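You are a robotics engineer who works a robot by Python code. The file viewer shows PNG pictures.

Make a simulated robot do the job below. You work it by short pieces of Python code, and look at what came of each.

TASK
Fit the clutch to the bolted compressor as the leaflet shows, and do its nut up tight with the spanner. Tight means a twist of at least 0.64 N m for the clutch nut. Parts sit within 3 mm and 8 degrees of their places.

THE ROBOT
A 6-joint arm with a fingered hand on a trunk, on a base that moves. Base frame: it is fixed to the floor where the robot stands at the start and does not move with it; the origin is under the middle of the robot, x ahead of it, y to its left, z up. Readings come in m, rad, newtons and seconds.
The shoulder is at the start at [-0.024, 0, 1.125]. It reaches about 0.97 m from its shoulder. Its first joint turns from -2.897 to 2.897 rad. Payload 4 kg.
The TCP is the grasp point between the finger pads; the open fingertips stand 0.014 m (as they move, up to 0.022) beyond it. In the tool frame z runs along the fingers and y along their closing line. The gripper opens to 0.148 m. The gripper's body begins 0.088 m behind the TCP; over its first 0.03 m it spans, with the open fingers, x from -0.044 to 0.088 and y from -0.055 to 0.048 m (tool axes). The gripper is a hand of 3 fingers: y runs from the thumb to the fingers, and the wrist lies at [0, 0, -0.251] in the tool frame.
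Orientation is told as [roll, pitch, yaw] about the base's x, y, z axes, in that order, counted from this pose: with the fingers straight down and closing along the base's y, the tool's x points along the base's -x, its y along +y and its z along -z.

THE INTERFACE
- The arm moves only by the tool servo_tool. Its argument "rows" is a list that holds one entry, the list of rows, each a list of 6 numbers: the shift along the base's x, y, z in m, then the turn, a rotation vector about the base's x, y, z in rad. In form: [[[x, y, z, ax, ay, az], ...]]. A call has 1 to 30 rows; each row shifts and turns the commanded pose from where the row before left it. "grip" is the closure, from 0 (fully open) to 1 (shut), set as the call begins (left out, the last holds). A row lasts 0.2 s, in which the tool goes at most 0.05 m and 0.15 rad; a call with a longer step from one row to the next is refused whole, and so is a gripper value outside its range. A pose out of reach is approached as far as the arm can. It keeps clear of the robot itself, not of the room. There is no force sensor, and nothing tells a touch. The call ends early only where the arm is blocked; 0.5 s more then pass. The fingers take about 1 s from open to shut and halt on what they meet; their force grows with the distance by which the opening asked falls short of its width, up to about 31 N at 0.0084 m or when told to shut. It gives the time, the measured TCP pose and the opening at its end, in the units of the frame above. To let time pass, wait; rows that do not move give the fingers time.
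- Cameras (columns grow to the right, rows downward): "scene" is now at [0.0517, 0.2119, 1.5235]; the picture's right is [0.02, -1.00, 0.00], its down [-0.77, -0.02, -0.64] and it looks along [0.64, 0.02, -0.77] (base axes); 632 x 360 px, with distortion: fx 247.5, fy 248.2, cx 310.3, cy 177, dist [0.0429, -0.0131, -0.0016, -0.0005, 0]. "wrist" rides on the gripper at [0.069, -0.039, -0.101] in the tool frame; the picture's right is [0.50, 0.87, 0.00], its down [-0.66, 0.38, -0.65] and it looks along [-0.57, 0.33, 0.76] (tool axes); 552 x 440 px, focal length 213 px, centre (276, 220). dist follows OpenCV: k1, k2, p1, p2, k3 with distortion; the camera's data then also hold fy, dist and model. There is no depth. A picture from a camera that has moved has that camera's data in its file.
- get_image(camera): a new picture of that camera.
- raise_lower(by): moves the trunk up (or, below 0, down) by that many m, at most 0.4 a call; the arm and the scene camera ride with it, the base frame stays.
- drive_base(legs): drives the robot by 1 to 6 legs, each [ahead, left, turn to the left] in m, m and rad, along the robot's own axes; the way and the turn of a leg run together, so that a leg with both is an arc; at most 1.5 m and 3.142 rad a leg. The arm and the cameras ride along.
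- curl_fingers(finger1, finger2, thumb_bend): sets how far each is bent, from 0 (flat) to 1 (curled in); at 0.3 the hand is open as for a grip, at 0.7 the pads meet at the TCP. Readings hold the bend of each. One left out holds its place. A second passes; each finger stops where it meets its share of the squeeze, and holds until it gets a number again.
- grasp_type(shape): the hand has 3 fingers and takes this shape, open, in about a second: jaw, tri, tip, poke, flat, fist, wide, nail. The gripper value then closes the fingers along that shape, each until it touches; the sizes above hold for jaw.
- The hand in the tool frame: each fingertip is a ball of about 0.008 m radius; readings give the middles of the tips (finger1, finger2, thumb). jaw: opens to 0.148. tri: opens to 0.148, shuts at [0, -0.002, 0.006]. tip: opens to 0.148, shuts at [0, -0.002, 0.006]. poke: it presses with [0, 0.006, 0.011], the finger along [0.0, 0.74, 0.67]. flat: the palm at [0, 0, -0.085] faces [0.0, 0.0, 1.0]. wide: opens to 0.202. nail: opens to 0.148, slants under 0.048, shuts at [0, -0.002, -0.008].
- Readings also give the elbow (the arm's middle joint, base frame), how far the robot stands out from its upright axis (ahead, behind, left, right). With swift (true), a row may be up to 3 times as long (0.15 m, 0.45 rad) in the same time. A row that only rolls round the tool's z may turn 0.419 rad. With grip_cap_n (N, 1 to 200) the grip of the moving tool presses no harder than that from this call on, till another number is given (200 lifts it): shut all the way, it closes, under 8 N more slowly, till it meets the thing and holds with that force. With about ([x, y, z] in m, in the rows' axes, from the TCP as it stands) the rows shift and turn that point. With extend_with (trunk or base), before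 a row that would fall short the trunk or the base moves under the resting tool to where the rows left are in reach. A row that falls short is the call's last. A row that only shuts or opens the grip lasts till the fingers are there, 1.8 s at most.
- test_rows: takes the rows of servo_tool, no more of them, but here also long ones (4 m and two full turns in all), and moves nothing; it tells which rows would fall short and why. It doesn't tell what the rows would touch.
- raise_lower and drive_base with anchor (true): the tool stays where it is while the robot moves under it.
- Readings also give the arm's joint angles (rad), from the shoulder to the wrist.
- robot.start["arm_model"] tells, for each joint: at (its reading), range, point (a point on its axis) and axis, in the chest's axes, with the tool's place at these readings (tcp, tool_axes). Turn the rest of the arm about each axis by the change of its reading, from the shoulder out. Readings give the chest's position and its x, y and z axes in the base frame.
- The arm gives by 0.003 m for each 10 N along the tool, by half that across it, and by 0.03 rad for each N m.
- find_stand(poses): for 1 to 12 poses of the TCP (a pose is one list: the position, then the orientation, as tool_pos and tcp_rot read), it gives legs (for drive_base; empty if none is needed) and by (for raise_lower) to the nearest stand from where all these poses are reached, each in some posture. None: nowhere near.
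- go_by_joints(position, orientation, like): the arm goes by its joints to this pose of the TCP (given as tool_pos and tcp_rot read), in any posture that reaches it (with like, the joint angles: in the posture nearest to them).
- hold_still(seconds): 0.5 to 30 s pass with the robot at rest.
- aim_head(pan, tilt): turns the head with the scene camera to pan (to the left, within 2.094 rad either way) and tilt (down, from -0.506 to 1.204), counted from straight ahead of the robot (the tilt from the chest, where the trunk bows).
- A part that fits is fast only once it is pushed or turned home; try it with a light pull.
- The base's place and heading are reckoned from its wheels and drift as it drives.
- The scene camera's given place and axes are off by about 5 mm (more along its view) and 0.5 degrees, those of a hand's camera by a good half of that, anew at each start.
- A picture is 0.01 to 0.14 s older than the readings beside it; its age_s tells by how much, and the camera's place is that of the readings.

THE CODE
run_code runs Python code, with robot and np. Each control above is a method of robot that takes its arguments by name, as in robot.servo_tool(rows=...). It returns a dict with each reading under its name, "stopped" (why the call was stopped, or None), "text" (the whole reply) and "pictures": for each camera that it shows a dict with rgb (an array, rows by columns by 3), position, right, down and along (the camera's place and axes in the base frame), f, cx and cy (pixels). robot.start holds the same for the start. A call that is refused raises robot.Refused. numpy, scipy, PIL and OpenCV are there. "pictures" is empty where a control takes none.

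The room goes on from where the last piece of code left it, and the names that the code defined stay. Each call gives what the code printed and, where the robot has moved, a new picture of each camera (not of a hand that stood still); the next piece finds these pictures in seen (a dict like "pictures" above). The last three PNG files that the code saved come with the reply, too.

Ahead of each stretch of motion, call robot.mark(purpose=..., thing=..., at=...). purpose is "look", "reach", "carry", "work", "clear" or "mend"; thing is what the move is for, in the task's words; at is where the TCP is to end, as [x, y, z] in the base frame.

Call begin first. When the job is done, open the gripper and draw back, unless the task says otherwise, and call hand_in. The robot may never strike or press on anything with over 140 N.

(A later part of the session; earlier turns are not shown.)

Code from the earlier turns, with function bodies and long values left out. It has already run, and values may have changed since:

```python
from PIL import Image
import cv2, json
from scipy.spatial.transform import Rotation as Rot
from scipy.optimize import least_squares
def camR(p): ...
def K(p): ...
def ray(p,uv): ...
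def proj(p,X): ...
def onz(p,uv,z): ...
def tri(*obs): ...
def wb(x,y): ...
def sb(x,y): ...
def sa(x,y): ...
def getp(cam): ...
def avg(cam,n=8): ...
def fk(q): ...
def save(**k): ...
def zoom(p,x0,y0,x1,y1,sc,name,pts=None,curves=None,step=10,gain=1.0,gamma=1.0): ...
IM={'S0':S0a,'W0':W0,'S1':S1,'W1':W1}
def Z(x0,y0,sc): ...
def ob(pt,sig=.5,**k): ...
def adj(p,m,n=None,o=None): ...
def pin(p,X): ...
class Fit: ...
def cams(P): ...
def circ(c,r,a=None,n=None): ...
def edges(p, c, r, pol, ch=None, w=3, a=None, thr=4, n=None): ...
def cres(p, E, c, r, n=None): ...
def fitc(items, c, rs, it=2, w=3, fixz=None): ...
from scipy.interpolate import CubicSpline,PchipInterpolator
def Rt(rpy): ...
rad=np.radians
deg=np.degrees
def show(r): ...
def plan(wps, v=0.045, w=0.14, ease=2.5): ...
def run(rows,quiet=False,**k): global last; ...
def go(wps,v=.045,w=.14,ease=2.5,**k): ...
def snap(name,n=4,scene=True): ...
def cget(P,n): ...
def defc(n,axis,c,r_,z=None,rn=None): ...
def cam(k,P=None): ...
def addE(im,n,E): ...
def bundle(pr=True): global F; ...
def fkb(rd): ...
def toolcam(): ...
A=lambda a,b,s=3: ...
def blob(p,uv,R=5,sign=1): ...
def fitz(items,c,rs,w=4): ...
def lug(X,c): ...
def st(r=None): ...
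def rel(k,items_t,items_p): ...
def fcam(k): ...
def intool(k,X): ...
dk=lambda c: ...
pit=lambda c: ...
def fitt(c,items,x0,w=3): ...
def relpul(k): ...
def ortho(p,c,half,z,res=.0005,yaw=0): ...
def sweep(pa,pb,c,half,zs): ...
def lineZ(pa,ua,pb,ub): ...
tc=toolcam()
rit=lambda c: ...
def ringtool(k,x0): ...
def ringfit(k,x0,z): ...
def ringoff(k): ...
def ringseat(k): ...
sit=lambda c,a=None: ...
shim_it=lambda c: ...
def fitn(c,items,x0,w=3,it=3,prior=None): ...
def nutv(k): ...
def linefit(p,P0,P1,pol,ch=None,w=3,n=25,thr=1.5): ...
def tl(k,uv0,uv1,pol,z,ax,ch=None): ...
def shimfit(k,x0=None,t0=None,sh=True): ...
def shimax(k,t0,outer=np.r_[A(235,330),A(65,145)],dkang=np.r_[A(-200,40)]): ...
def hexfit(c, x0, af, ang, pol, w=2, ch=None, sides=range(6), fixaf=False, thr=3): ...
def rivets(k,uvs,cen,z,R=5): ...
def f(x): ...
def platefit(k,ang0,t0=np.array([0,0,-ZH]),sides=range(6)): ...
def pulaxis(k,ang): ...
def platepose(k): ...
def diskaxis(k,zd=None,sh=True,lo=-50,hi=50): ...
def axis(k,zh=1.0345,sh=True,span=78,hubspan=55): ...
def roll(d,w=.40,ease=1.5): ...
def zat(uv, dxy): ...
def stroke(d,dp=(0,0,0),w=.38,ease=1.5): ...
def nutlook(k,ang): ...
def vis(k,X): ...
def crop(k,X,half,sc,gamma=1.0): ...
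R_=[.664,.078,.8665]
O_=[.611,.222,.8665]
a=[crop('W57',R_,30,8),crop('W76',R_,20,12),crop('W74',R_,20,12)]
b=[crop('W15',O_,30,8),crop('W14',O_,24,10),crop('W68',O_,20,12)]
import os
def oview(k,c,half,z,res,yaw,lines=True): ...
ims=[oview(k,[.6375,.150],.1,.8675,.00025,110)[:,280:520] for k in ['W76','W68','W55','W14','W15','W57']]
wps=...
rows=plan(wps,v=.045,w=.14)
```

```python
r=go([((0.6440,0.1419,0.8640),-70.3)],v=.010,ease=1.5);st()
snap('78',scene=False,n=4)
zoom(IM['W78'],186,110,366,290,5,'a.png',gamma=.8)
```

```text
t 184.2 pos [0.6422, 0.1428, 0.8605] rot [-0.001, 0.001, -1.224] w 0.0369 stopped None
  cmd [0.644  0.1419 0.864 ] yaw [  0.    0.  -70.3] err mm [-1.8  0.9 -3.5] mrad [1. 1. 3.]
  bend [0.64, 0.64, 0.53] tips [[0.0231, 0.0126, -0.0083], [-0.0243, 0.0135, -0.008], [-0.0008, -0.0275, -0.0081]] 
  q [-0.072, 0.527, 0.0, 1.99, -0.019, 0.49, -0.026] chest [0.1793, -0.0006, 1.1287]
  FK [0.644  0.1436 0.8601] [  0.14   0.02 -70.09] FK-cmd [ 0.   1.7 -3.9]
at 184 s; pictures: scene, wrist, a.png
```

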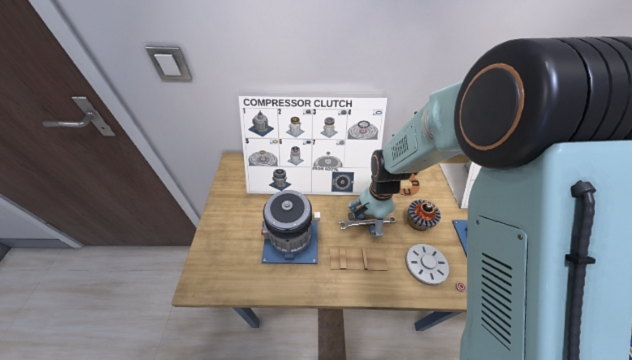

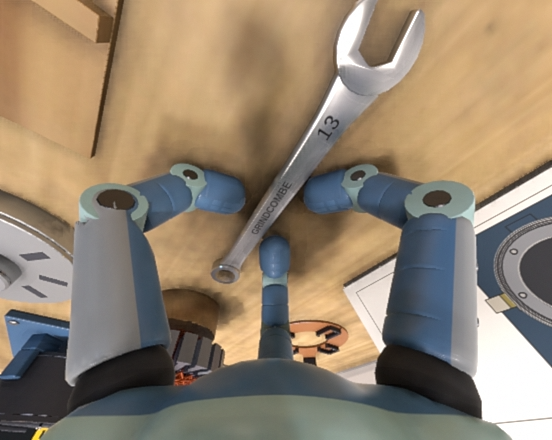

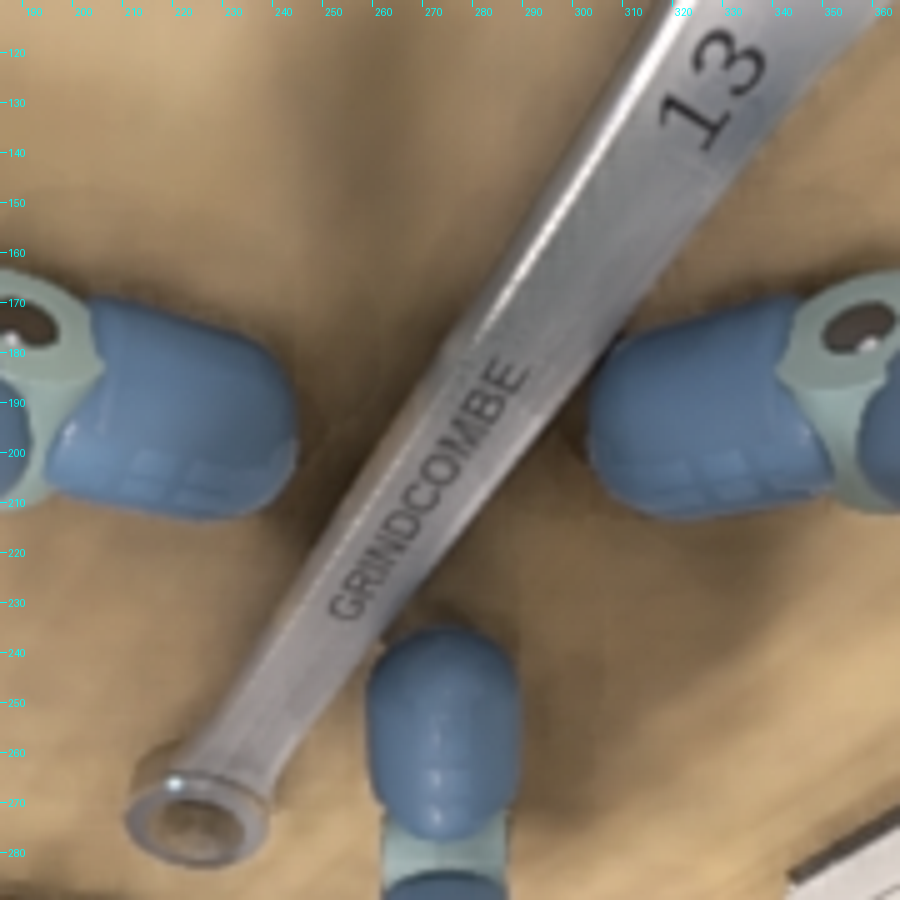

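```python
def zmatch(k1,k2,c,half,zs):
    out=[]
    for z in zs:
        a=ortho(fcam(k1),c,half,z,res=.00025,yaw=110).mean(2);b=ortho(fcam(k2),c,half,z,res=.00025,yaw=110).mean(2)
        a=a-cv2.GaussianBlur(a,(0,0),6);b=b-cv2.GaussianBlur(b,(0,0),6)
        s,resp=cv2.phaseCorrelate(a.astype(np.float64),b.astype(np.float64),cv2.createHanningWindow(a.shape[::-1],cv2.CV_64F))
        out.append((z,round(s[0]*.25,2),round(s[1]*.25,2),round(resp,2)))
    return out
e=np.array([np.cos(rad(110)),np.sin(rad(110))]);c0=np.array([.6364,.1496])
for nm,s in (('jaw',.07),('13',.045),('text',-.005),('ring',-.077)):
    print(nm,zmatch('W77','W78',c0+s*e,.012,[.860,.864,.868,.872]))
Image.fromarray(np.hstack([oview(k,[.6364,.1496],.1,.8665,.00025,110)[:,240:560] for k in ('W77','W78')])).save('a.png')
```

```text
jaw [(0.86, 1.51, -0.55, 0.88), (0.864, 1.33, -0.57, 0.97), (0.868, 1.11, -0.59, 0.98), (0.872, 0.82, -0.6, 0.93)]
13 [(0.86, 1.58, -0.19, 1.12), (0.864, 1.37, -0.42, 1.01), (0.868, 1.14, -0.54, 1.05), (0.872, 0.9, -0.71, 0.98)]
text [(0.86, 1.6, 0.78, 0.88), (0.864, 1.34, 0.3, 0.92), (0.868, 1.07, -0.28, 0.96), (0.872, 0.83, -0.79, 0.96)]
ring [(0.86, 1.54, 1.92, 0.37), (0.864, 1.1, 1.04, 0.4), (0.868, 1.67, 1.06, 0.47), (0.872, 1.47, 0.13, 0.55)]
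at 184 s; pictures: a.png
```

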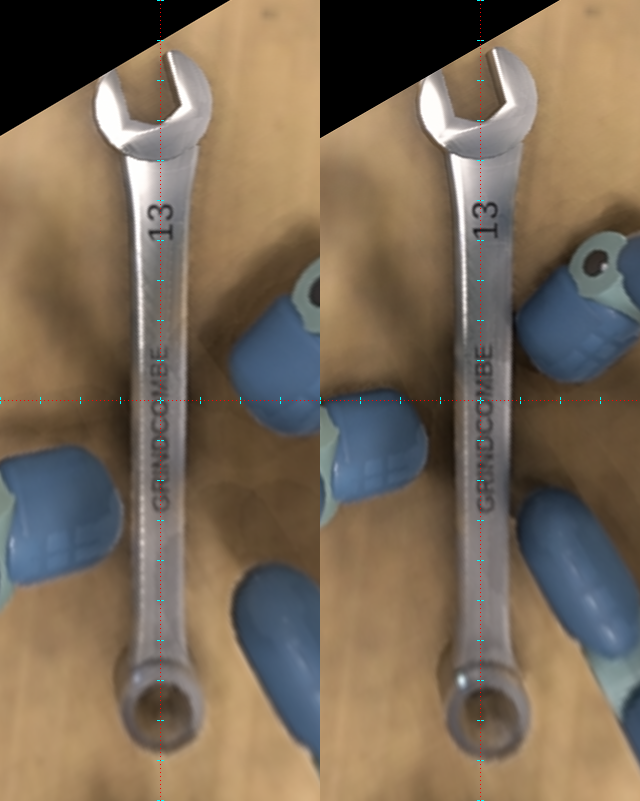

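```python
r=run([[0,0,-0.0004,0,0,0]]+[[0]*6]*5,grip=1.0,grip_cap_n=8);st()
snap('79',scene=False,n=4)
zoom(IM['W79'],186,110,366,290,5,'a.png',gamma=.8)
```

```text
t 186.4 pos [0.6417, 0.1418, 0.8619] rot [-0.001, 0.001, -1.224] w 0.0088 stopped None
  cmd [0.644  0.1419 0.8636] yaw [  0.    0.  -70.3] err mm [-2.3 -0.1 -1.7] mrad [1. 1. 3.]
  bend [0.74, 0.74, 0.57] tips [[0.0072, 0.0042, -0.0091], [-0.0063, 0.0046, -0.008], [-0.0004, -0.0186, -0.0075]] 
  q [-0.072, 0.527, 0.0, 1.99, -0.019, 0.494, -0.026] chest [0.1791, -0.0006, 1.1287]
  FK [0.6429 0.1433 0.8602] [ -0.08   0.03 -70.09] FK-cmd [-1.1  1.4 -3.4]
at 186 s; pictures: scene, wrist, a.png
```

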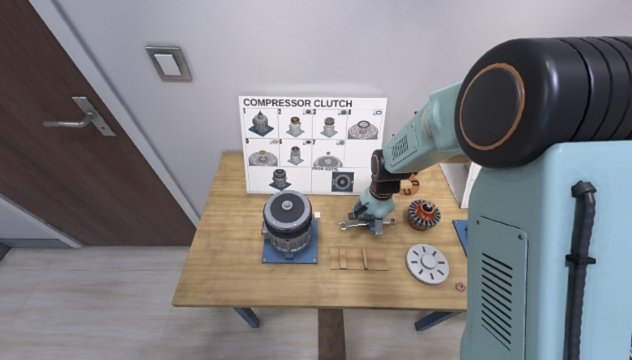

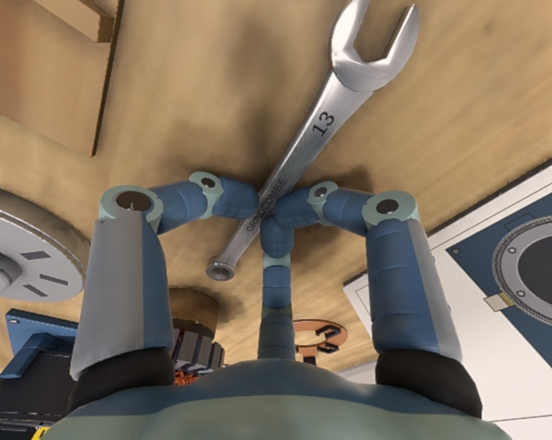

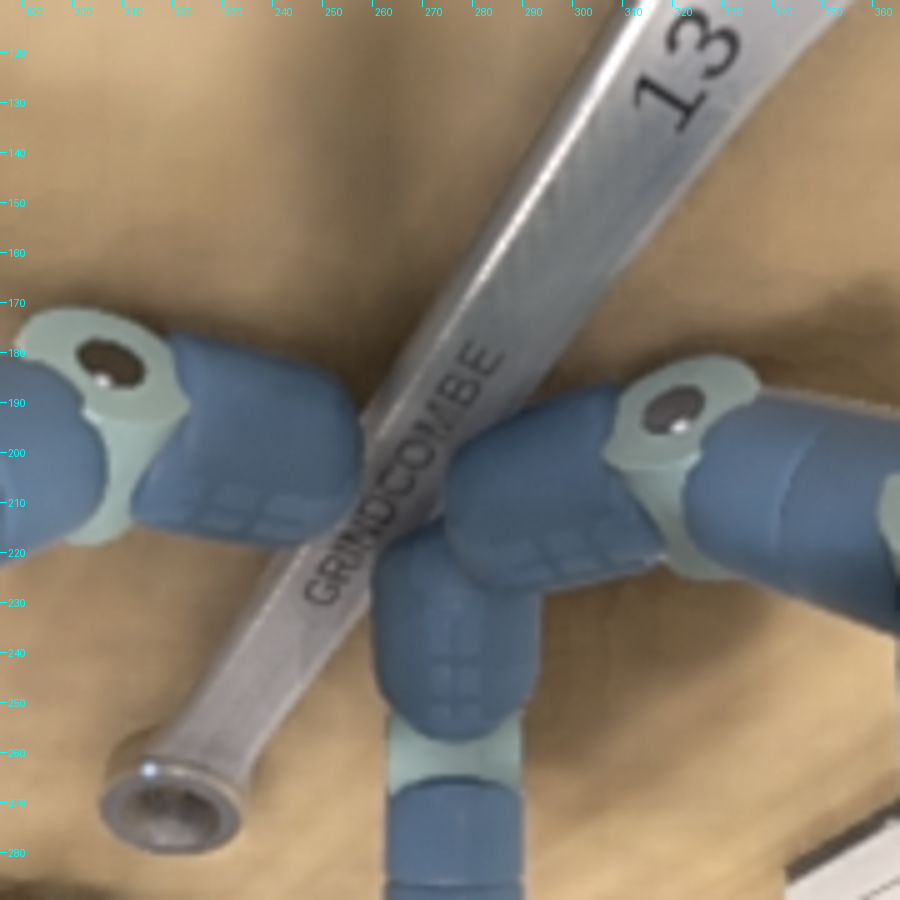

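```python
robot.mark(purpose='carry',thing='spanner',at=[0.644,0.1419,0.875])
r=run([[0,0,0.003,0,0,0],[0,0,0.005,0,0,0],[0,0,0.004,0,0,0]]);st()
snap('80',scene=False,n=4)
a=IM['W79']['rgb'];b=IM['W80']['rgb']
Image.fromarray(np.hstack([a[0:300,180:440],b[0:300,180:440]])).resize((1560,900),Image.BICUBIC).save('a.png')
```

```text
t 187.3 pos [0.6422, 0.142, 0.8719] rot [0.001, 0.001, -1.224] w 0.0081 stopped None
  cmd [0.644  0.1419 0.8756] yaw [  0.    0.  -70.3] err mm [-1.8  0.1 -3.7] mrad [ 1. -1.  3.]
  bend [0.74, 0.75, 0.57] tips [[0.0072, 0.0042, -0.0091], [-0.0057, 0.0038, -0.008], [0.0002, -0.0181, -0.007]] 
  q [-0.072, 0.503, 0.0, 1.991, -0.019, 0.515, -0.026] chest [0.1793, -0.0006, 1.1287]
  FK [0.6435 0.1433 0.8709] [  0.03   0.   -70.1 ] FK-cmd [-0.5  1.4 -4.7]
at 187 s; pictures: scene, wrist, a.png
```

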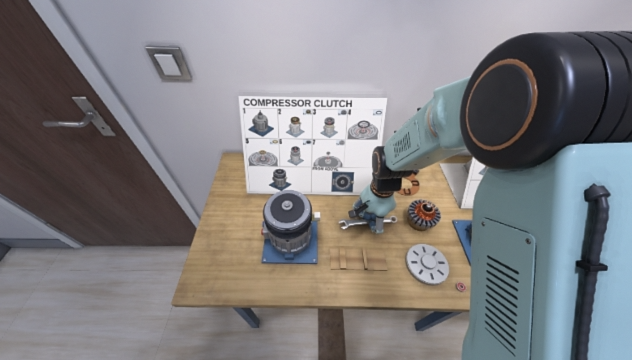

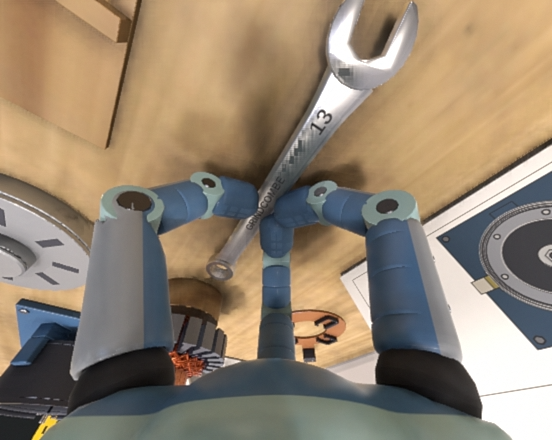

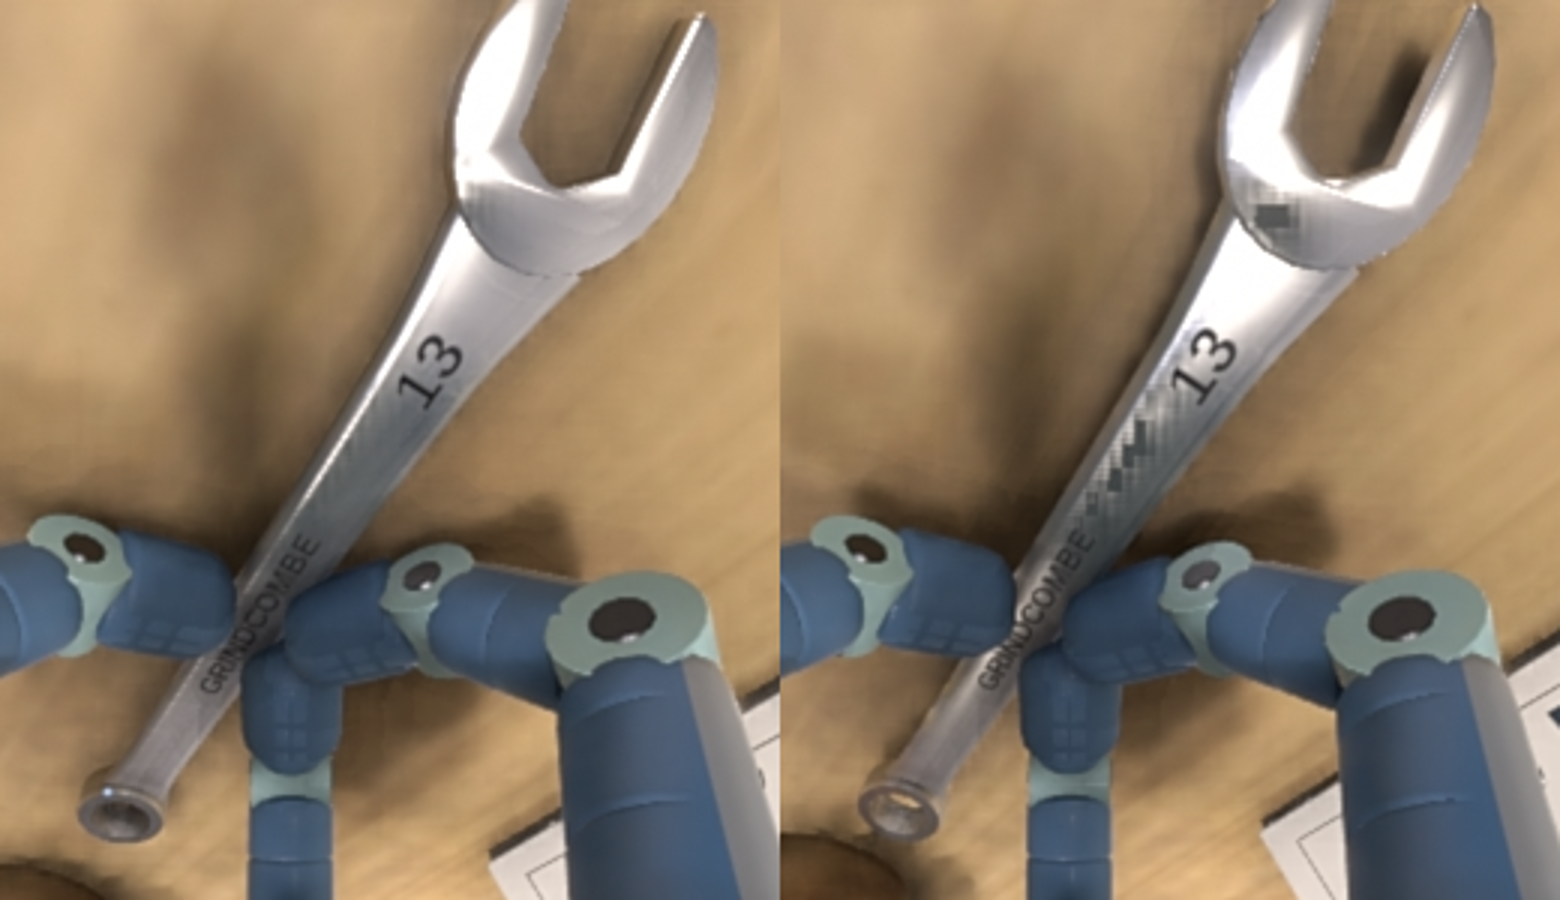

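```python
snap('80',scene=False,n=10)
a=zoom(IM['W79'],320,0,430,105,7,'a.png',gamma=1.5);b=zoom(IM['W80'],320,0,430,105,7,'a.png',gamma=1.5)
Image.fromarray(np.hstack([np.array(a),np.array(b)])).save('a.png')
a=zoom(IM['W79'],198,170,298,290,7,'b.png');b=zoom(IM['W80'],198,170,298,290,7,'b.png')
Image.fromarray(np.hstack([np.array(a),np.array(b)])).save('b.png')
```

```text
at 187 s; pictures: a.png, b.png
```

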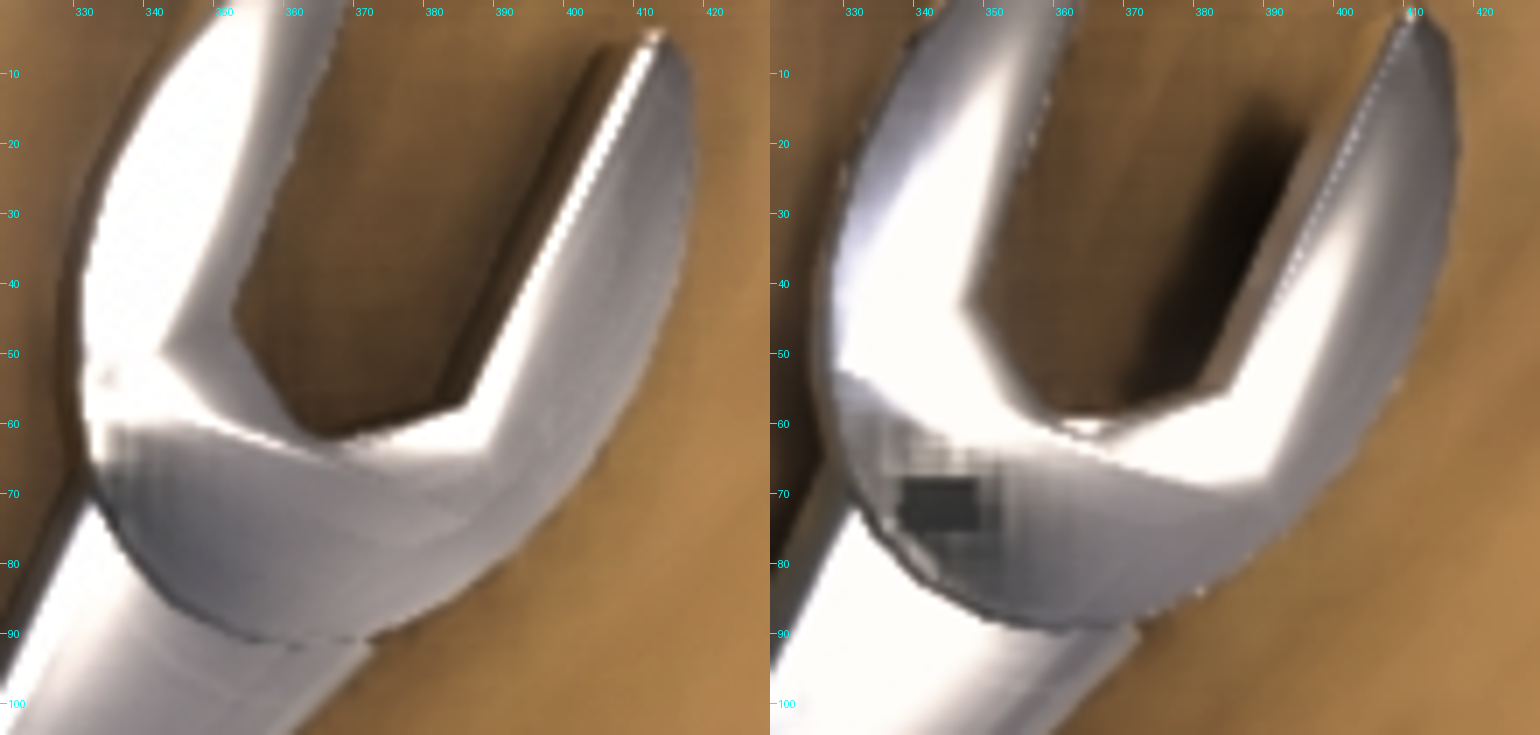

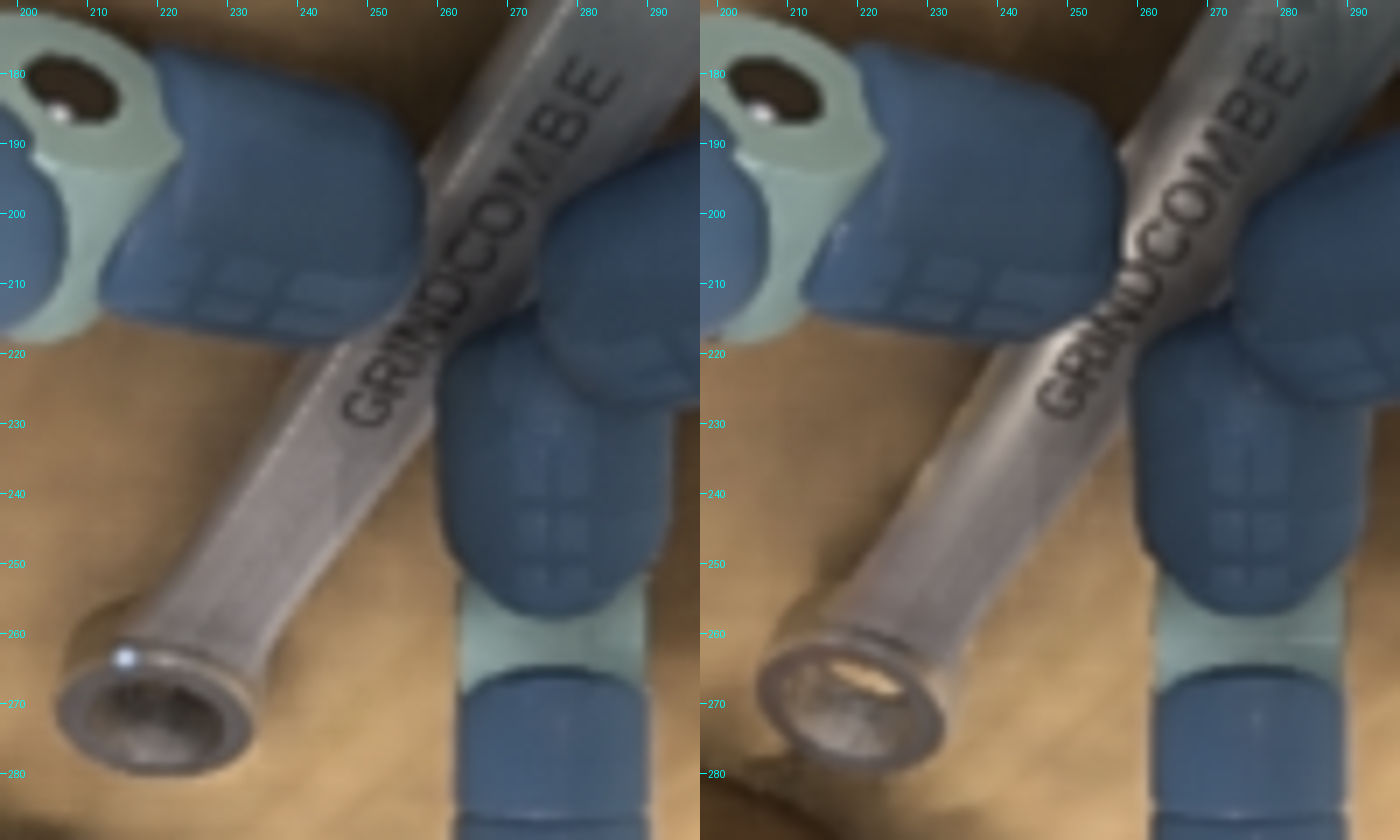

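```python
import copy
# refine W77 relative to W78 from the bench texture, then get heights on the spanner
def match_pts(k1,k2,cs,z,half=.012,res=.0003):
    out=[]
    for c_ in cs:
        A_=ortho(fcam(k1),c_,half,z,res=res,yaw=0).mean(2);B_=ortho(fcam(k2),c_,half,z,res=res,yaw=0).mean(2)
        if A_.min()<3 or B_.min()<3: continue
        A_=cv2.GaussianBlur(A_,(0,0),1)-cv2.GaussianBlur(A_,(0,0),6);B_=cv2.GaussianBlur(B_,(0,0),1)-cv2.GaussianBlur(B_,(0,0),6)
        m=12;T=A_[m:-m,m:-m];S=cv2.matchTemplate(B_,T,cv2.TM_CCOEFF_NORMED);_,mx,_,(i,j)=cv2.minMaxLoc(S)
        if mx<.7 or not(0<i<2*m and 0<j<2*m):continue
        dx=i-m+.5*(S[j,i-1]-S[j,i+1])/(S[j,i-1]-2*S[j,i]+S[j,i+1]);dy=j-m+.5*(S[j-1,i]-S[j+1,i])/(S[j-1,i]-2*S[j,i]+S[j+1,i])
        X1=np.r_[c_,z];X2=X1+np.array([-dy*res,-dx*res,0])
        out.append((pin(fcam(k1),X1)[0],pin(fcam(k2),X2)[0],X1,mx,X2-X1))
    return out
n_=np.array([e[1],-e[0]])
cs=[c0+a*e+b*n_ for a in np.arange(-.02,.091,.015) for b in (-.075,-.06,-.045,-.03,.03,.045,.06,.075)]
M=match_pts('W77','W78',cs,.8625)
for m in M:print(((m[2][:2]-c0)@e).round(3),((m[2][:2]-c0)@n_).round(3),round(m[3],2),(np.array([m[4][:2]@e,m[4][:2]@n_])*1e3).round(2))
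for z in(.8655,.8675,.8695):
  print(z,[(np.array([m[4][:2]@e,m[4][:2]@n_])*1e3).round(2) for m in match_pts('W77','W78',[c0+.07*e,c0+.045*e,c0+.005*e,c0-.015*e],z,half=.009,res=.0002)])
```

```text
-0.02 0.06 0.83 [0.85 1.86]
-0.02 0.075 0.86 [0.42 1.85]
-0.005 -0.075 0.9 [0.86 0.6 ]
0.01 -0.075 0.97 [1.09 0.72]
0.01 -0.06 0.72 [-1.92  0.27]
0.025 -0.075 0.97 [1.19 0.72]
0.04 -0.045 0.81 [0.64 0.75]
0.04 -0.03 0.72 [0.11 0.81]
0.07 0.045 0.86 [0.64 1.42]
0.07 0.06 0.9 [0.5  1.59]
0.07 0.075 0.88 [0.62 1.56]
0.085 0.03 0.9 [0.85 1.32]
0.085 0.045 0.95 [0.85 1.42]
0.085 0.06 0.96 [0.72 1.51]
0.085 0.075 0.88 [0.33 1.58]
0.8655 [array([0.71, 1.22]), array([0.42, 1.17]), array([-0.04,  1.22]), array([-0.25,  1.18])]
0.8675 [array([0.64, 1.09]), array([0.52, 1.08]), array([0.19, 1.08]), array([0.03, 1.05])]
0.8695 [array([0.61, 0.88]), array([0.63, 0.95]), array([0.42, 0.91]), array([0.33, 0.93])]
at 187 s; pictures: none, as the robot has not moved
```

```python
from scipy.ndimage import map_coordinates
print(type(tc),tc.keys() if isinstance(tc,dict) else '')
def tcam(k):
    c=dict(tc);c['rgb']=IM[k]['rgb'];c['rgbf']=IM[k].get('rgbf',IM[k]['rgb']);return c
c79=tcam('W79');zt=-.0085   # tool z of the top face in W79
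za=Z(320,0,7);zb=Z(198,170,7)
chains=[[(683,60),(695,110),(696,180),(683,260),(655,350),(620,430),(575,495),(520,553),(460,597),(400,627)],
 [(340,640),(270,641),(215,630),(170,603),(130,558),(103,500)],
 [(338,25),(310,110),(275,200),(243,285)],
 [(243,338),(265,375),(292,420)],
 [(360,433),(400,424),(455,409)],
 [(480,378),(500,335),(550,235),(600,135),(635,62)]]
def edgesnap(img,uv,N,w,pol=0):
    g=img.astype(np.float32);out=[]
    s=np.arange(-w-1,w+1.01,.25)
    for p,n in zip(uv,N):
        t=np.array([-n[1],n[0]]);prof=0
        for q in(-1,0,1):
            P=p+q*t+s[:,None]*n
            prof=prof+np.stack([map_coordinates(g[...,i],[P[:,1],P[:,0]],order=1,mode='nearest') for i in range(3)],1)/3
        d=np.linalg.norm(prof[4:]-prof[:-4],axis=1);ss=s[2:-2];d=d*np.exp(-(ss/(1.5*w))**2)
        i=int(np.argmax(d));ok=0<i<len(d)-1 and d[i]>6 and 1<p[0]<550 and 1<p[1]<438
        off=ss[i]+(.125*(d[i-1]-d[i+1])/(d[i-1]-2*d[i]+d[i+1]) if ok else 0)
        out.append((p+off*n,ok))
    return np.array([o[0] for o in out]),np.array([o[1] for o in out])
def normals(uv):
    t=np.gradient(uv,axis=0);t/=np.linalg.norm(t,axis=1)[:,None];return np.c_[-t[:,1],t[:,0]]
MC=[]
for ch in chains:
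    P=np.array([za(*p) for p in ch]);L=np.r_[0,np.cumsum(np.linalg.norm(np.diff(P,axis=0),axis=1))]
    uv=PchipInterpolator(L,P)(np.linspace(0,L[-1],max(4,int(L[-1]/3))))
    u2,ok=edgesnap(c79['rgbf'],uv,normals(uv),1.2);u2[~ok]=uv[~ok]
    MC.append(np.array([onz(c79,u,zt) for u in u2]))
# jaw geometry
def line(P):
    m=P.mean(0);d=np.linalg.svd(P-m)[2][0];return m,d*np.sign(d[0])
(m1,d1),(m2,d2)=line(MC[2][:,:2]),line(MC[5][:,:2])
dj=(d1+d2)/np.linalg.norm(d1+d2);nj=np.array([-dj[1],dj[0]])
print('jaw dirs',deg(np.arctan2(d1[1],d1[0])),deg(np.arctan2(d2[1],d2[0])),'gap',(m2-m1)@nj)
thr=onz(c79,np.array(za(322,443)),zt);print('throat',thr,'corner L',onz(c79,np.array(za(232,317)),zt),'corner R',onz(c79,np.array(za(466,406)),zt),'tip R',onz(c79,np.array(za(657,35)),zt))
ringp=[zb(*p) for p in [(57,705),(72,745),(115,770),(165,777),(215,768),(248,740),(250,712),(225,678),(175,657),(120,652),(80,668)]]
for zz in(-.009,-.011,-.013):
    P=np.array([onz(c79,np.array(u),zz) for u in ringp])[:,:2]
    o=least_squares(lambda x:np.linalg.norm(P-x[:2],axis=1)-x[2],[-.065,-.007,.01]);print(zz,o.x,abs(o.fun).max())
zoom(IM['W79'],320,0,430,105,7,'a.png',gamma=1.5,curves=[pin(c79,m) for m in MC])
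```

```text
<class 'dict'> dict_keys(['position', 'right', 'down', 'along', 'f', 'cx', 'cy'])
jaw dirs -15.319978854438785 -14.78296589548158 gap 0.013056417222791054
throat [ 0.0776 -0.0072 -0.0085] corner L [ 0.079  -0.0146 -0.0085] corner R [ 0.0823 -0.0021 -0.0085] tip R [ 0.0956 -0.0051 -0.0085]
-0.009 [-0.0652 -0.0087  0.0105] 0.0007595399967771539
-0.011 [-0.0624 -0.0094  0.0103] 0.0007431426682694958
-0.013 [-0.0595 -0.01    0.0101] 0.0007267480371295522
at 187 s; pictures: a.png
```

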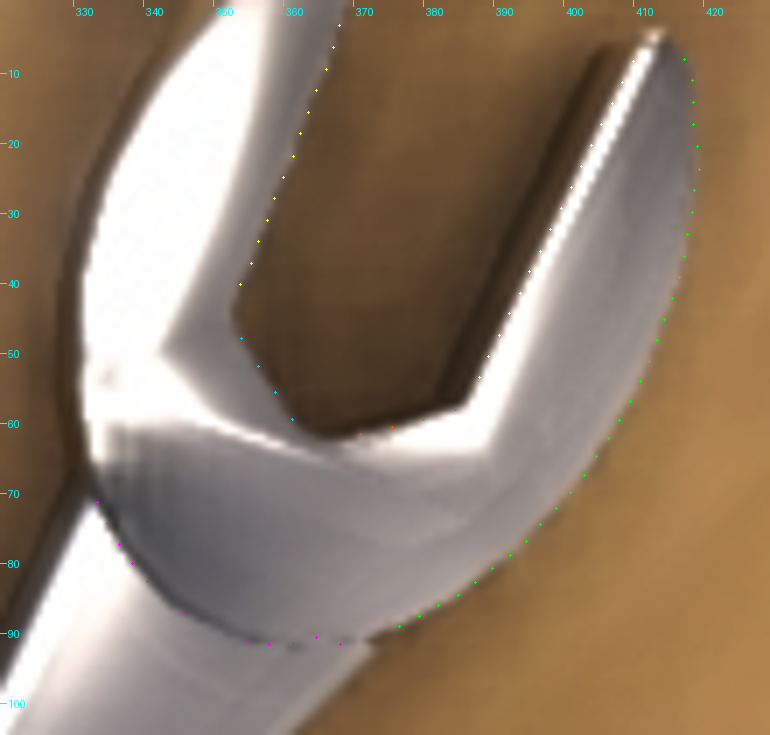

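```python
zt=-.0072;zr=-.0092
MC=[np.array([onz(c79,u,zt) for u in pin(c79,m)]) for m in MC]
(m1,d1),(m2,d2)=line(MC[2][:,:2]),line(MC[5][:,:2]);print('gap',(m2-m1)@nj)
thr=onz(c79,np.array(za(322,443)),zt)
cl=onz(c79,np.array(za(232,317)),zt);cr=onz(c79,np.array(za(466,406)),zt)
mid=(m1+m2)/2;J0=mid+dj*(((cl[:2]+cr[:2])/2-mid)@dj+.0038);J0=np.r_[J0,zt];print('jaw centre',J0,'throat dist',(J0-thr)[:2]@dj)
P=np.array(ringp);P=np.vstack([P,P[:1]]);L=np.r_[0,np.cumsum(np.linalg.norm(np.diff(P,axis=0),axis=1))]
from scipy.interpolate import CubicSpline
uv=CubicSpline(L,P,bc_type='periodic')(np.linspace(0,L[-1],30))[:-1]
u2,ok=edgesnap(c79['rgbf'],uv,normals(uv),1.0);u2[~ok]=uv[~ok]
RC=np.array([onz(c79,u,zr) for u in u2]);o=least_squares(lambda x:np.linalg.norm(RC[:,:2]-x[:2],axis=1)-x[2],[-.065,-.007,.01]);print('ring',o.x)
R0=np.r_[o.x[:2],zr];RC=RC[:17]  # the far half is a clean outline
PIV=np.array([0,-.0075,-.005])
def T(x,P): return Rot.from_euler('xyz',x[3:]).apply(np.atleast_2d(P)-PIV)+PIV+x[:3]
TXT=[onz(c79,np.array(u),zt+.0007) for u in [zb(365,405),zb(595,82),zb(497,210),(322.,124.)]]
def txtmatch(c,x,X,h=.005):
    s=np.arange(-h-.002,h+.002+1e-9,.0002);V,U=np.meshgrid(s,s,indexing='ij');G=np.c_[X[0]+U.ravel(),X[1]+V.ravel(),np.full(U.size,X[2])]
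    def samp(c,G):
        u=pin(c,G).reshape(*U.shape,2).astype(np.float32);a=cv2.remap(c['rgbf'].astype(np.float32).mean(2),u[...,0],u[...,1],cv2.INTER_CUBIC);a=np.log(a+5);return a-cv2.GaussianBlur(a,(0,0),5)
    a=samp(c79,G);b=samp(c,T(x,G));m=10;k=(a.shape[0]-35)//2
    S=cv2.matchTemplate(b[k-m:-(k-m)],a[k:-k,m:-m],cv2.TM_CCOEFF_NORMED);_,mx,_,(i,j)=cv2.minMaxLoc(S)
    return pin(c,T(x,X+[(i-m)*.0002,(j-m)*.0002,0]))[0],mx
def spfit(k,x0,use=range(6),ring=True,sh=True,ws=(3,2,1.3,1.2),txt=(3,)):
    c=tcam(k);x=np.array(x0,float);chs=[MC[i] for i in use]+([RC] if ring else [])
    for w in ws:
        D=[]
        for m in chs:
            uv=pin(c,T(x,m));N=normals(uv);u2,ok=edgesnap(c['rgbf'],uv,N,w);D.append((m[ok],u2[ok],N[ok]))
        TX=[(TXT[i],)+txtmatch(c,x,TXT[i]) for i in txt]
        def f(y):
            return np.concatenate([((pin(c,T(y,m))-u)*N).sum(1) for m,u,N in D if len(m)]+[(pin(c,T(y,X))[0]-u)*1.5 for X,u,q in TX if q>.5]+[y[:3]/.01])
        o=least_squares(f,x,x_scale=[1e-3]*3+[.02]*3,loss='cauchy',f_scale=.4);x=o.x
    J=T(x,J0)[0];Rm=Rot.from_euler('xyz',x[3:])
    print(k,'shift mm',(x[:3]*1e3).round(2),'roll,pitch,yaw',deg(x[3:]).round(2),'res',np.median(abs(o.fun)).round(2),'jaw',J.round(4),[round(t[2],2) for t in TX])
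    if sh:
        cu=[np.vstack([pin(c,T(x,m)) for m in chs]),np.vstack([d[1] for d in D])]
        a=zoom(IM[k],315,0,435,120,6,'a.png',gamma=1.2,curves=cu[:1]);b=zoom(IM[k],190,170,310,290,6,'a.png',curves=cu[:1])
        Image.fromarray(np.hstack([np.array(a),np.array(b)])).save('a.png')
    return x
x79=spfit('W79',np.zeros(6),sh=False,txt=(0,1,3))
for r0 in(0,-.2,.2):
    x80=spfit('W80',[0,0,0,r0,0,0],txt=(0,1,3),sh=(r0==-.2))
```

```text
gap 0.013238637860469861
jaw centre [ 0.0844 -0.009  -0.0072] throat dist 0.007074977635595224
ring [-0.065  -0.0087  0.0106]
W79 shift mm [-0.02 -0.04 -0.11] roll,pitch,yaw [ 0.64  0.07 -0.06] res 0.03 jaw [ 0.0844 -0.0091 -0.0074] [0.99, 0.99, 0.99]
W80 shift mm [ 0.09 -0.73  1.4 ] roll,pitch,yaw [-5.4   0.97 -0.19] res 0.23 jaw [ 0.0845 -0.0102 -0.0071] [0.83, 0.83, 0.96]
W80 shift mm [ 0.1  -0.59  0.82] roll,pitch,yaw [-6.47  0.51 -0.28] res 0.25 jaw [ 0.0845 -0.0102 -0.0069] [0.81, 0.83, 0.96]
W80 shift mm [ 0.09 -0.75  1.38] roll,pitch,yaw [-5.13  0.97 -0.18] res 0.23 jaw [ 0.0845 -0.0102 -0.0071] [0.83, 0.83, 0.96]
at 187 s; pictures: a.png
```

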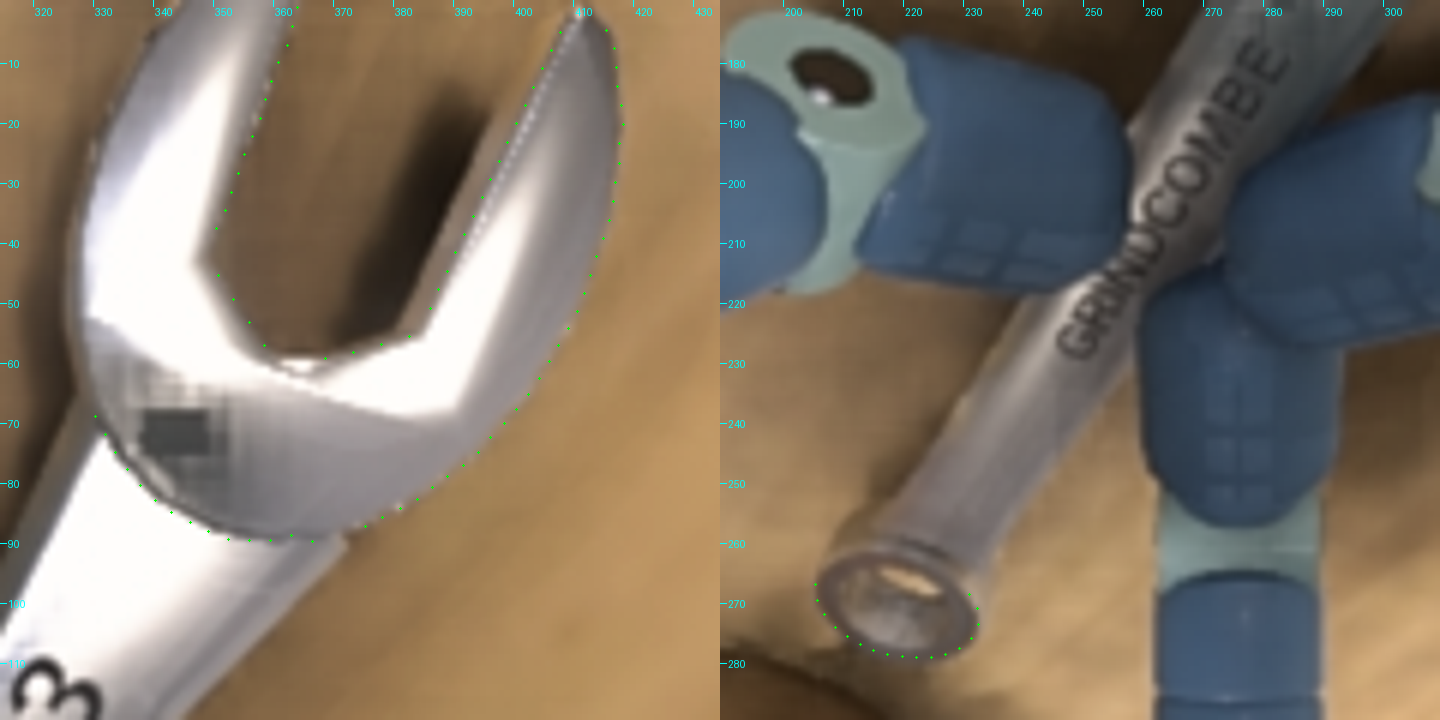

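```python
r=run([[0]*6]*4,grip=1.0,grip_cap_n=24);st()
snap('81',scene=False,n=10)
x81=spfit('W81',x80,txt=(0,1,3),use=(0,1,2))
x80=spfit('W80',x80,txt=(0,1,3),use=(0,1,2),sh=False)
```

```text
t 188.2 pos [0.6424, 0.1421, 0.8718] rot [0.001, 0.001, -1.224] w 0.0082 stopped None
  cmd [0.644  0.1419 0.8756] yaw [  0.    0.  -70.3] err mm [-1.6  0.2 -3.8] mrad [ 1. -1.  3.]
  bend [0.74, 0.75, 0.57] tips [[0.0072, 0.0042, -0.0091], [-0.0057, 0.0038, -0.008], [0.0002, -0.0181, -0.007]] 
  q [-0.072, 0.503, 0.0, 1.991, -0.019, 0.513, -0.026] chest [0.1793, -0.0005, 1.1287]
Traceback (most recent call last):
  File "code125", line 1, in <module>
    r=run([[0]*6]*4,grip=1.0,grip_cap_n=24);st()
                                            ~~^^
  File "code26", line 3, in st
    r=r or last;p,e=fkb(r);print('  FK',p,deg(e).round(2),'FK-cmd',((p-cmd['p'])*1e3).round(1));return p
                    ~~~^^^
  File "code15", line 10, in fkb
    return A@p+rd['chest position'],Rot.from_matrix(A@R@R0.T).as_euler('xyz')
                                    ~~~~~~~~~~~~~~~^^^^^^^^^^
ValueError: Expected `matrix` to have shape (3, 3) or (N, 3, 3), got (3,)
at 188 s; pictures: scene, wrist
```

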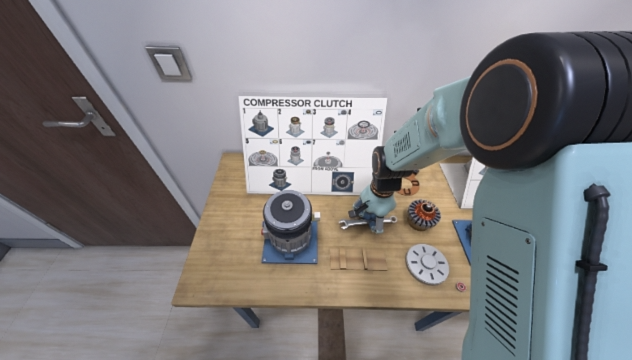

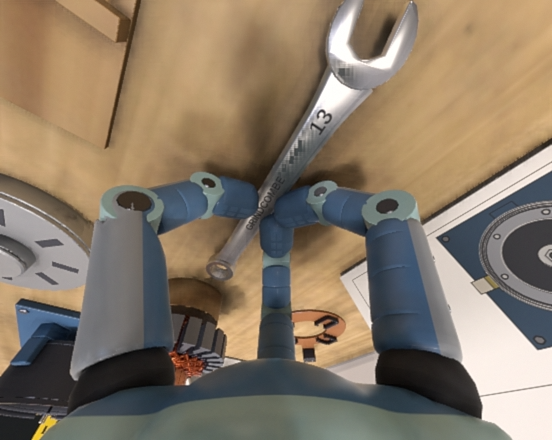

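```python
RING0=R0.copy();R0=np.diag([-1.,1.,-1.])
import types,dis
G=globals();mine={'T','P','L','M','e','c0','J0','line','mid','cl','cr','thr','n_','uv','o','z','a','b','x','h','E','c','d','m1','m2','d1','d2','dj','nj','cs','zt','zr','za','zb','RC','MC','vis','crop','R_','O_','ims','stroke','normals','TXT','PIV','tcam','R0','hub','zat','oview','wps','rows','ok','u2','chains'}
def gl(co):
    s={i.argval for i in dis.get_instructions(co) if i.opname=='LOAD_GLOBAL'}
    for k in co.co_consts:
        if isinstance(k,types.CodeType):s|=gl(k)
    return s
for n,f in list(G.items()):
    if isinstance(f,types.FunctionType) and f.__code__.co_filename.startswith('code') and int(f.__code__.co_filename[4:])<105:
        u=gl(f.__code__)&mine
        if u:print(n,f.__code__.co_filename,u)
st()
snap('81',scene=False,n=10)
x81=spfit('W81',x80,txt=(0,1,3),use=(0,1,2))
x80=spfit('W80',x80,txt=(0,1,3),use=(0,1,2),sh=False)
```

```text
Rt code12 {'R0'}
fkb code15 {'R0'}
zat code104 {'c'}
  FK [0.644  0.1435 0.8708] [  0.13   0.   -70.1 ] FK-cmd [ 0.   1.6 -4.8]
W81 shift mm [ 0.09 -0.53  0.8 ] roll,pitch,yaw [-12.24   0.5   -0.55] res 0.19 jaw [ 0.0845 -0.0107 -0.0068] [0.81, 0.81, 0.96]
W80 shift mm [ 0.13 -0.55  0.73] roll,pitch,yaw [-10.45   0.39  -0.43] res 0.15 jaw [ 0.0845 -0.0105 -0.0067] [0.82, 0.81, 0.98]
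at 188 s; pictures: a.png
```

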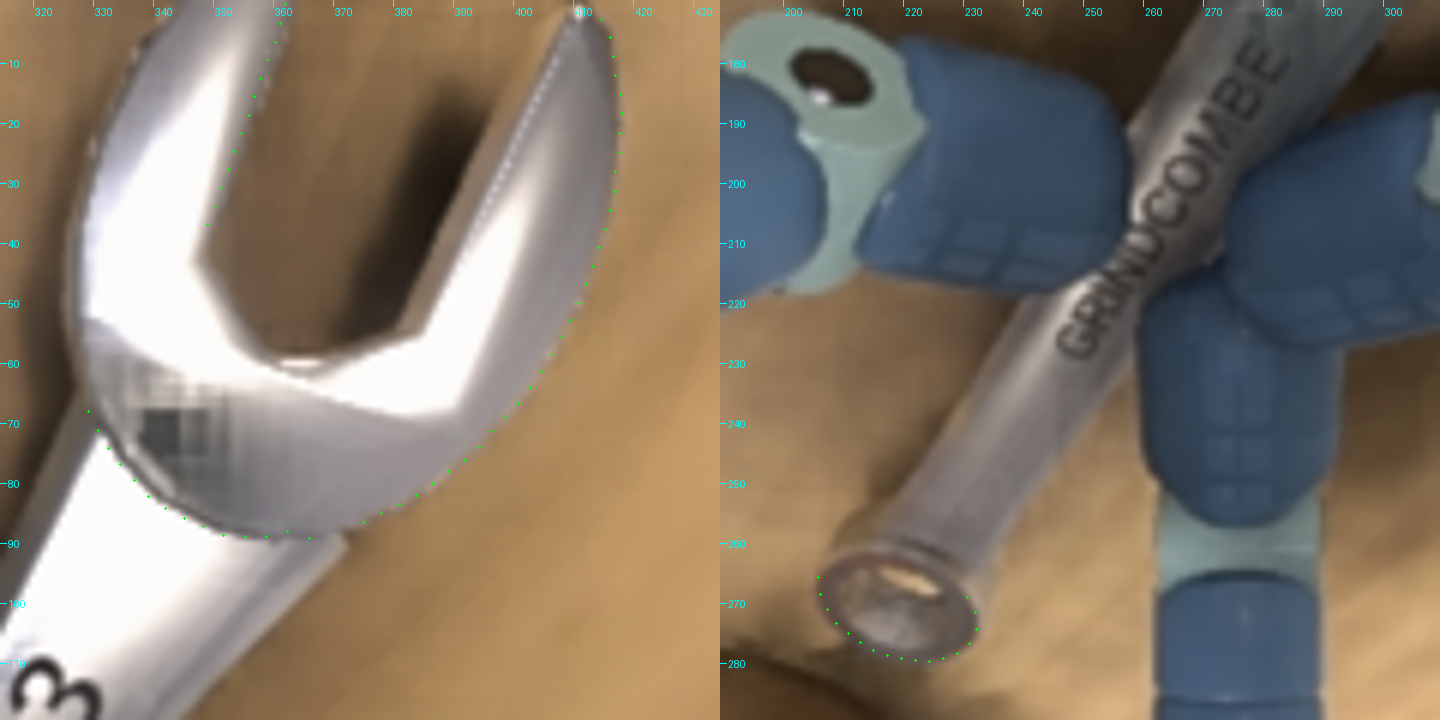

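```python
r=robot.hold_still(seconds=1.5);last=r;show(r);st()
snap('82',scene=False,n=10)
x82=spfit('W82',x81,txt=(0,1,3),use=(0,1,2),sh=False)
ims=[np.array(zoom(IM[k],315,0,435,120,4,'a.png',gamma=1.2)) for k in('W80','W81','W82')]
ims2=[np.array(zoom(IM[k],190,170,310,290,4,'a.png')) for k in('W80','W81','W82')]
Image.fromarray(np.vstack([np.hstack(ims),np.hstack(ims2)])).save('a.png')
```

```text
t 189.7 pos [0.6424, 0.1421, 0.8717] rot [0.001, 0.001, -1.224] w 0.0082 stopped None
  cmd [0.644  0.1419 0.8756] yaw [  0.    0.  -70.3] err mm [-1.6  0.2 -3.9] mrad [ 1. -1.  3.]
  bend [0.74, 0.75, 0.57] tips [[0.0072, 0.0042, -0.0091], [-0.0057, 0.0038, -0.008], [0.0002, -0.0181, -0.007]] 
  q [-0.072, 0.503, 0.0, 1.991, -0.019, 0.513, -0.026] chest [0.1793, -0.0005, 1.1287]
  FK [0.644  0.1435 0.8708] [  0.13   0.   -70.1 ] FK-cmd [ 0.   1.6 -4.8]
W82 shift mm [ 0.09 -0.53  0.77] roll,pitch,yaw [-12.18   0.48  -0.55] res 0.2 jaw [ 0.0845 -0.0107 -0.0068] [0.82, 0.81, 0.96]
at 190 s; pictures: scene, wrist, a.png
```

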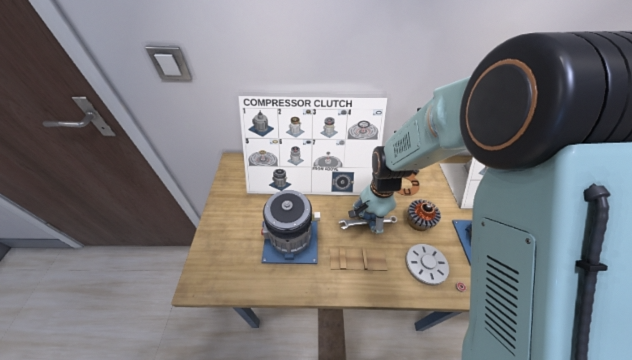

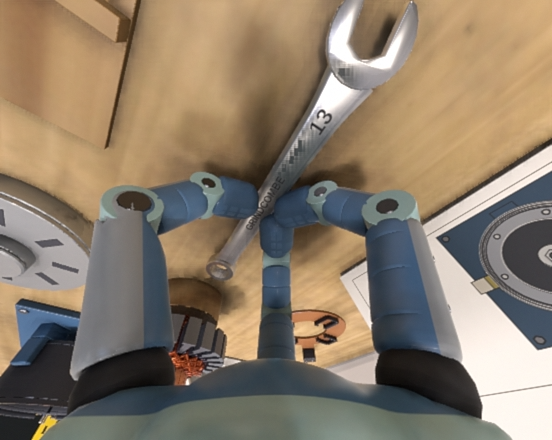

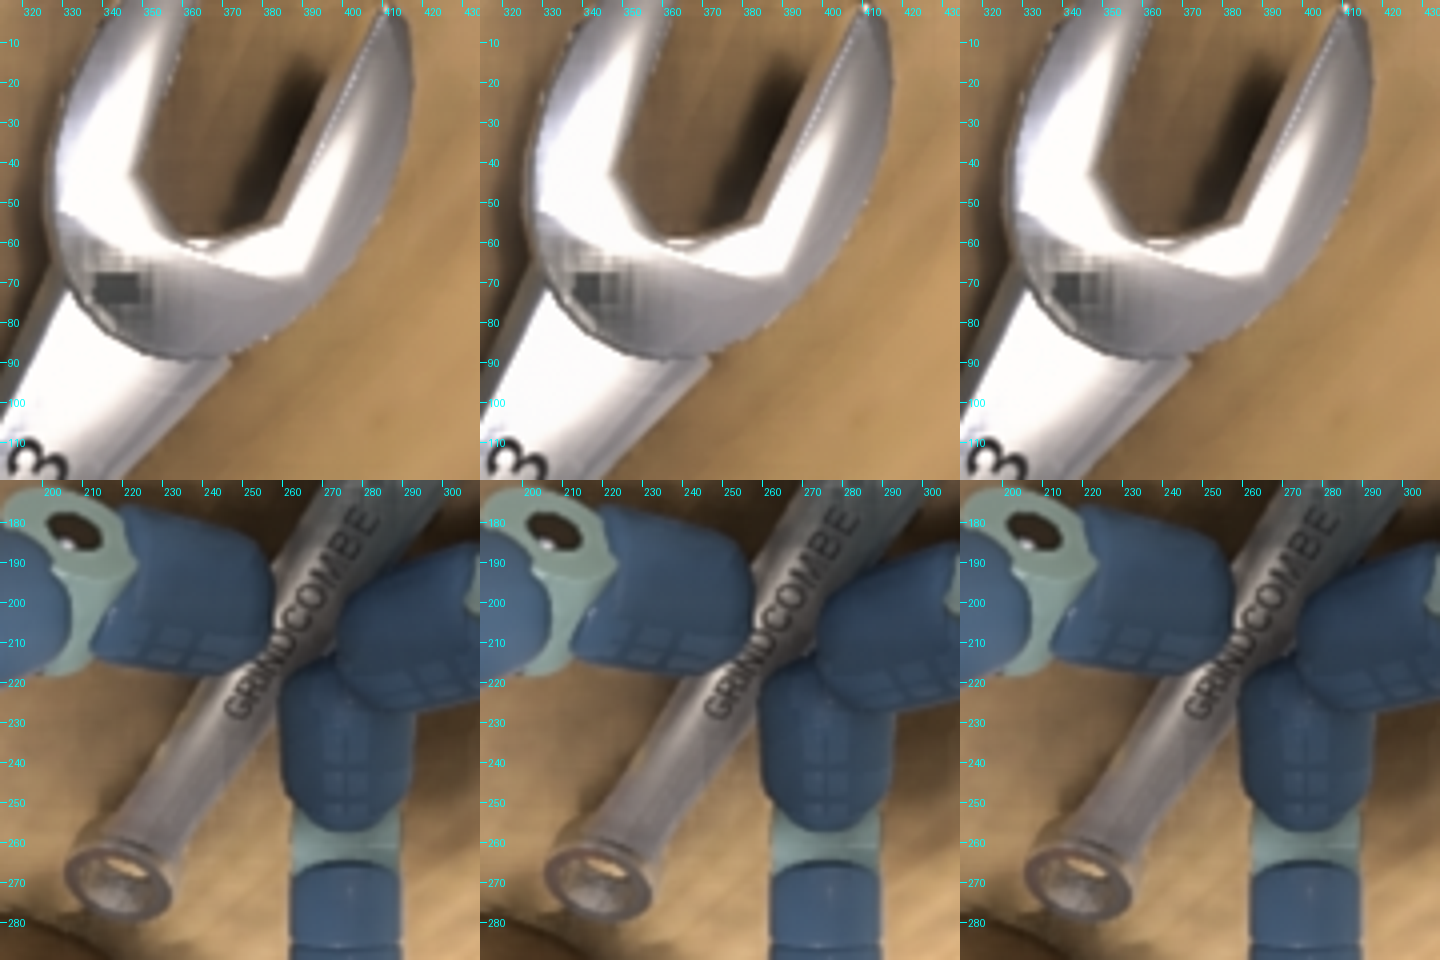

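```python
def ringc(x,r=.0105,z=None,n=48):
    a=np.linspace(0,2*np.pi,n,endpoint=False);return T(x,np.c_[RING0[0]+r*np.cos(a),RING0[1]+r*np.sin(a),np.full(n,RING0[2] if z is None else z)])
ims=[]
for k,xx in (('W79',np.zeros(6)),('W82',np.r_[x82[:3],rad(-6),x82[4:]]),('W82',x82),('W82',np.r_[x82[:3],rad(-18),x82[4:]])):
    c_=tcam(k);ims.append(np.array(zoom(IM[k],200,250,240,286,18,'a.png',gain=1.3,curves=[pin(c_,ringc(xx)),pin(c_,ringc(xx,.0074))])))
Image.fromarray(np.vstack([np.hstack(ims[:2]),np.hstack(ims[2:])])).save('a.png')
```

```text
at 190 s; pictures: a.png
```

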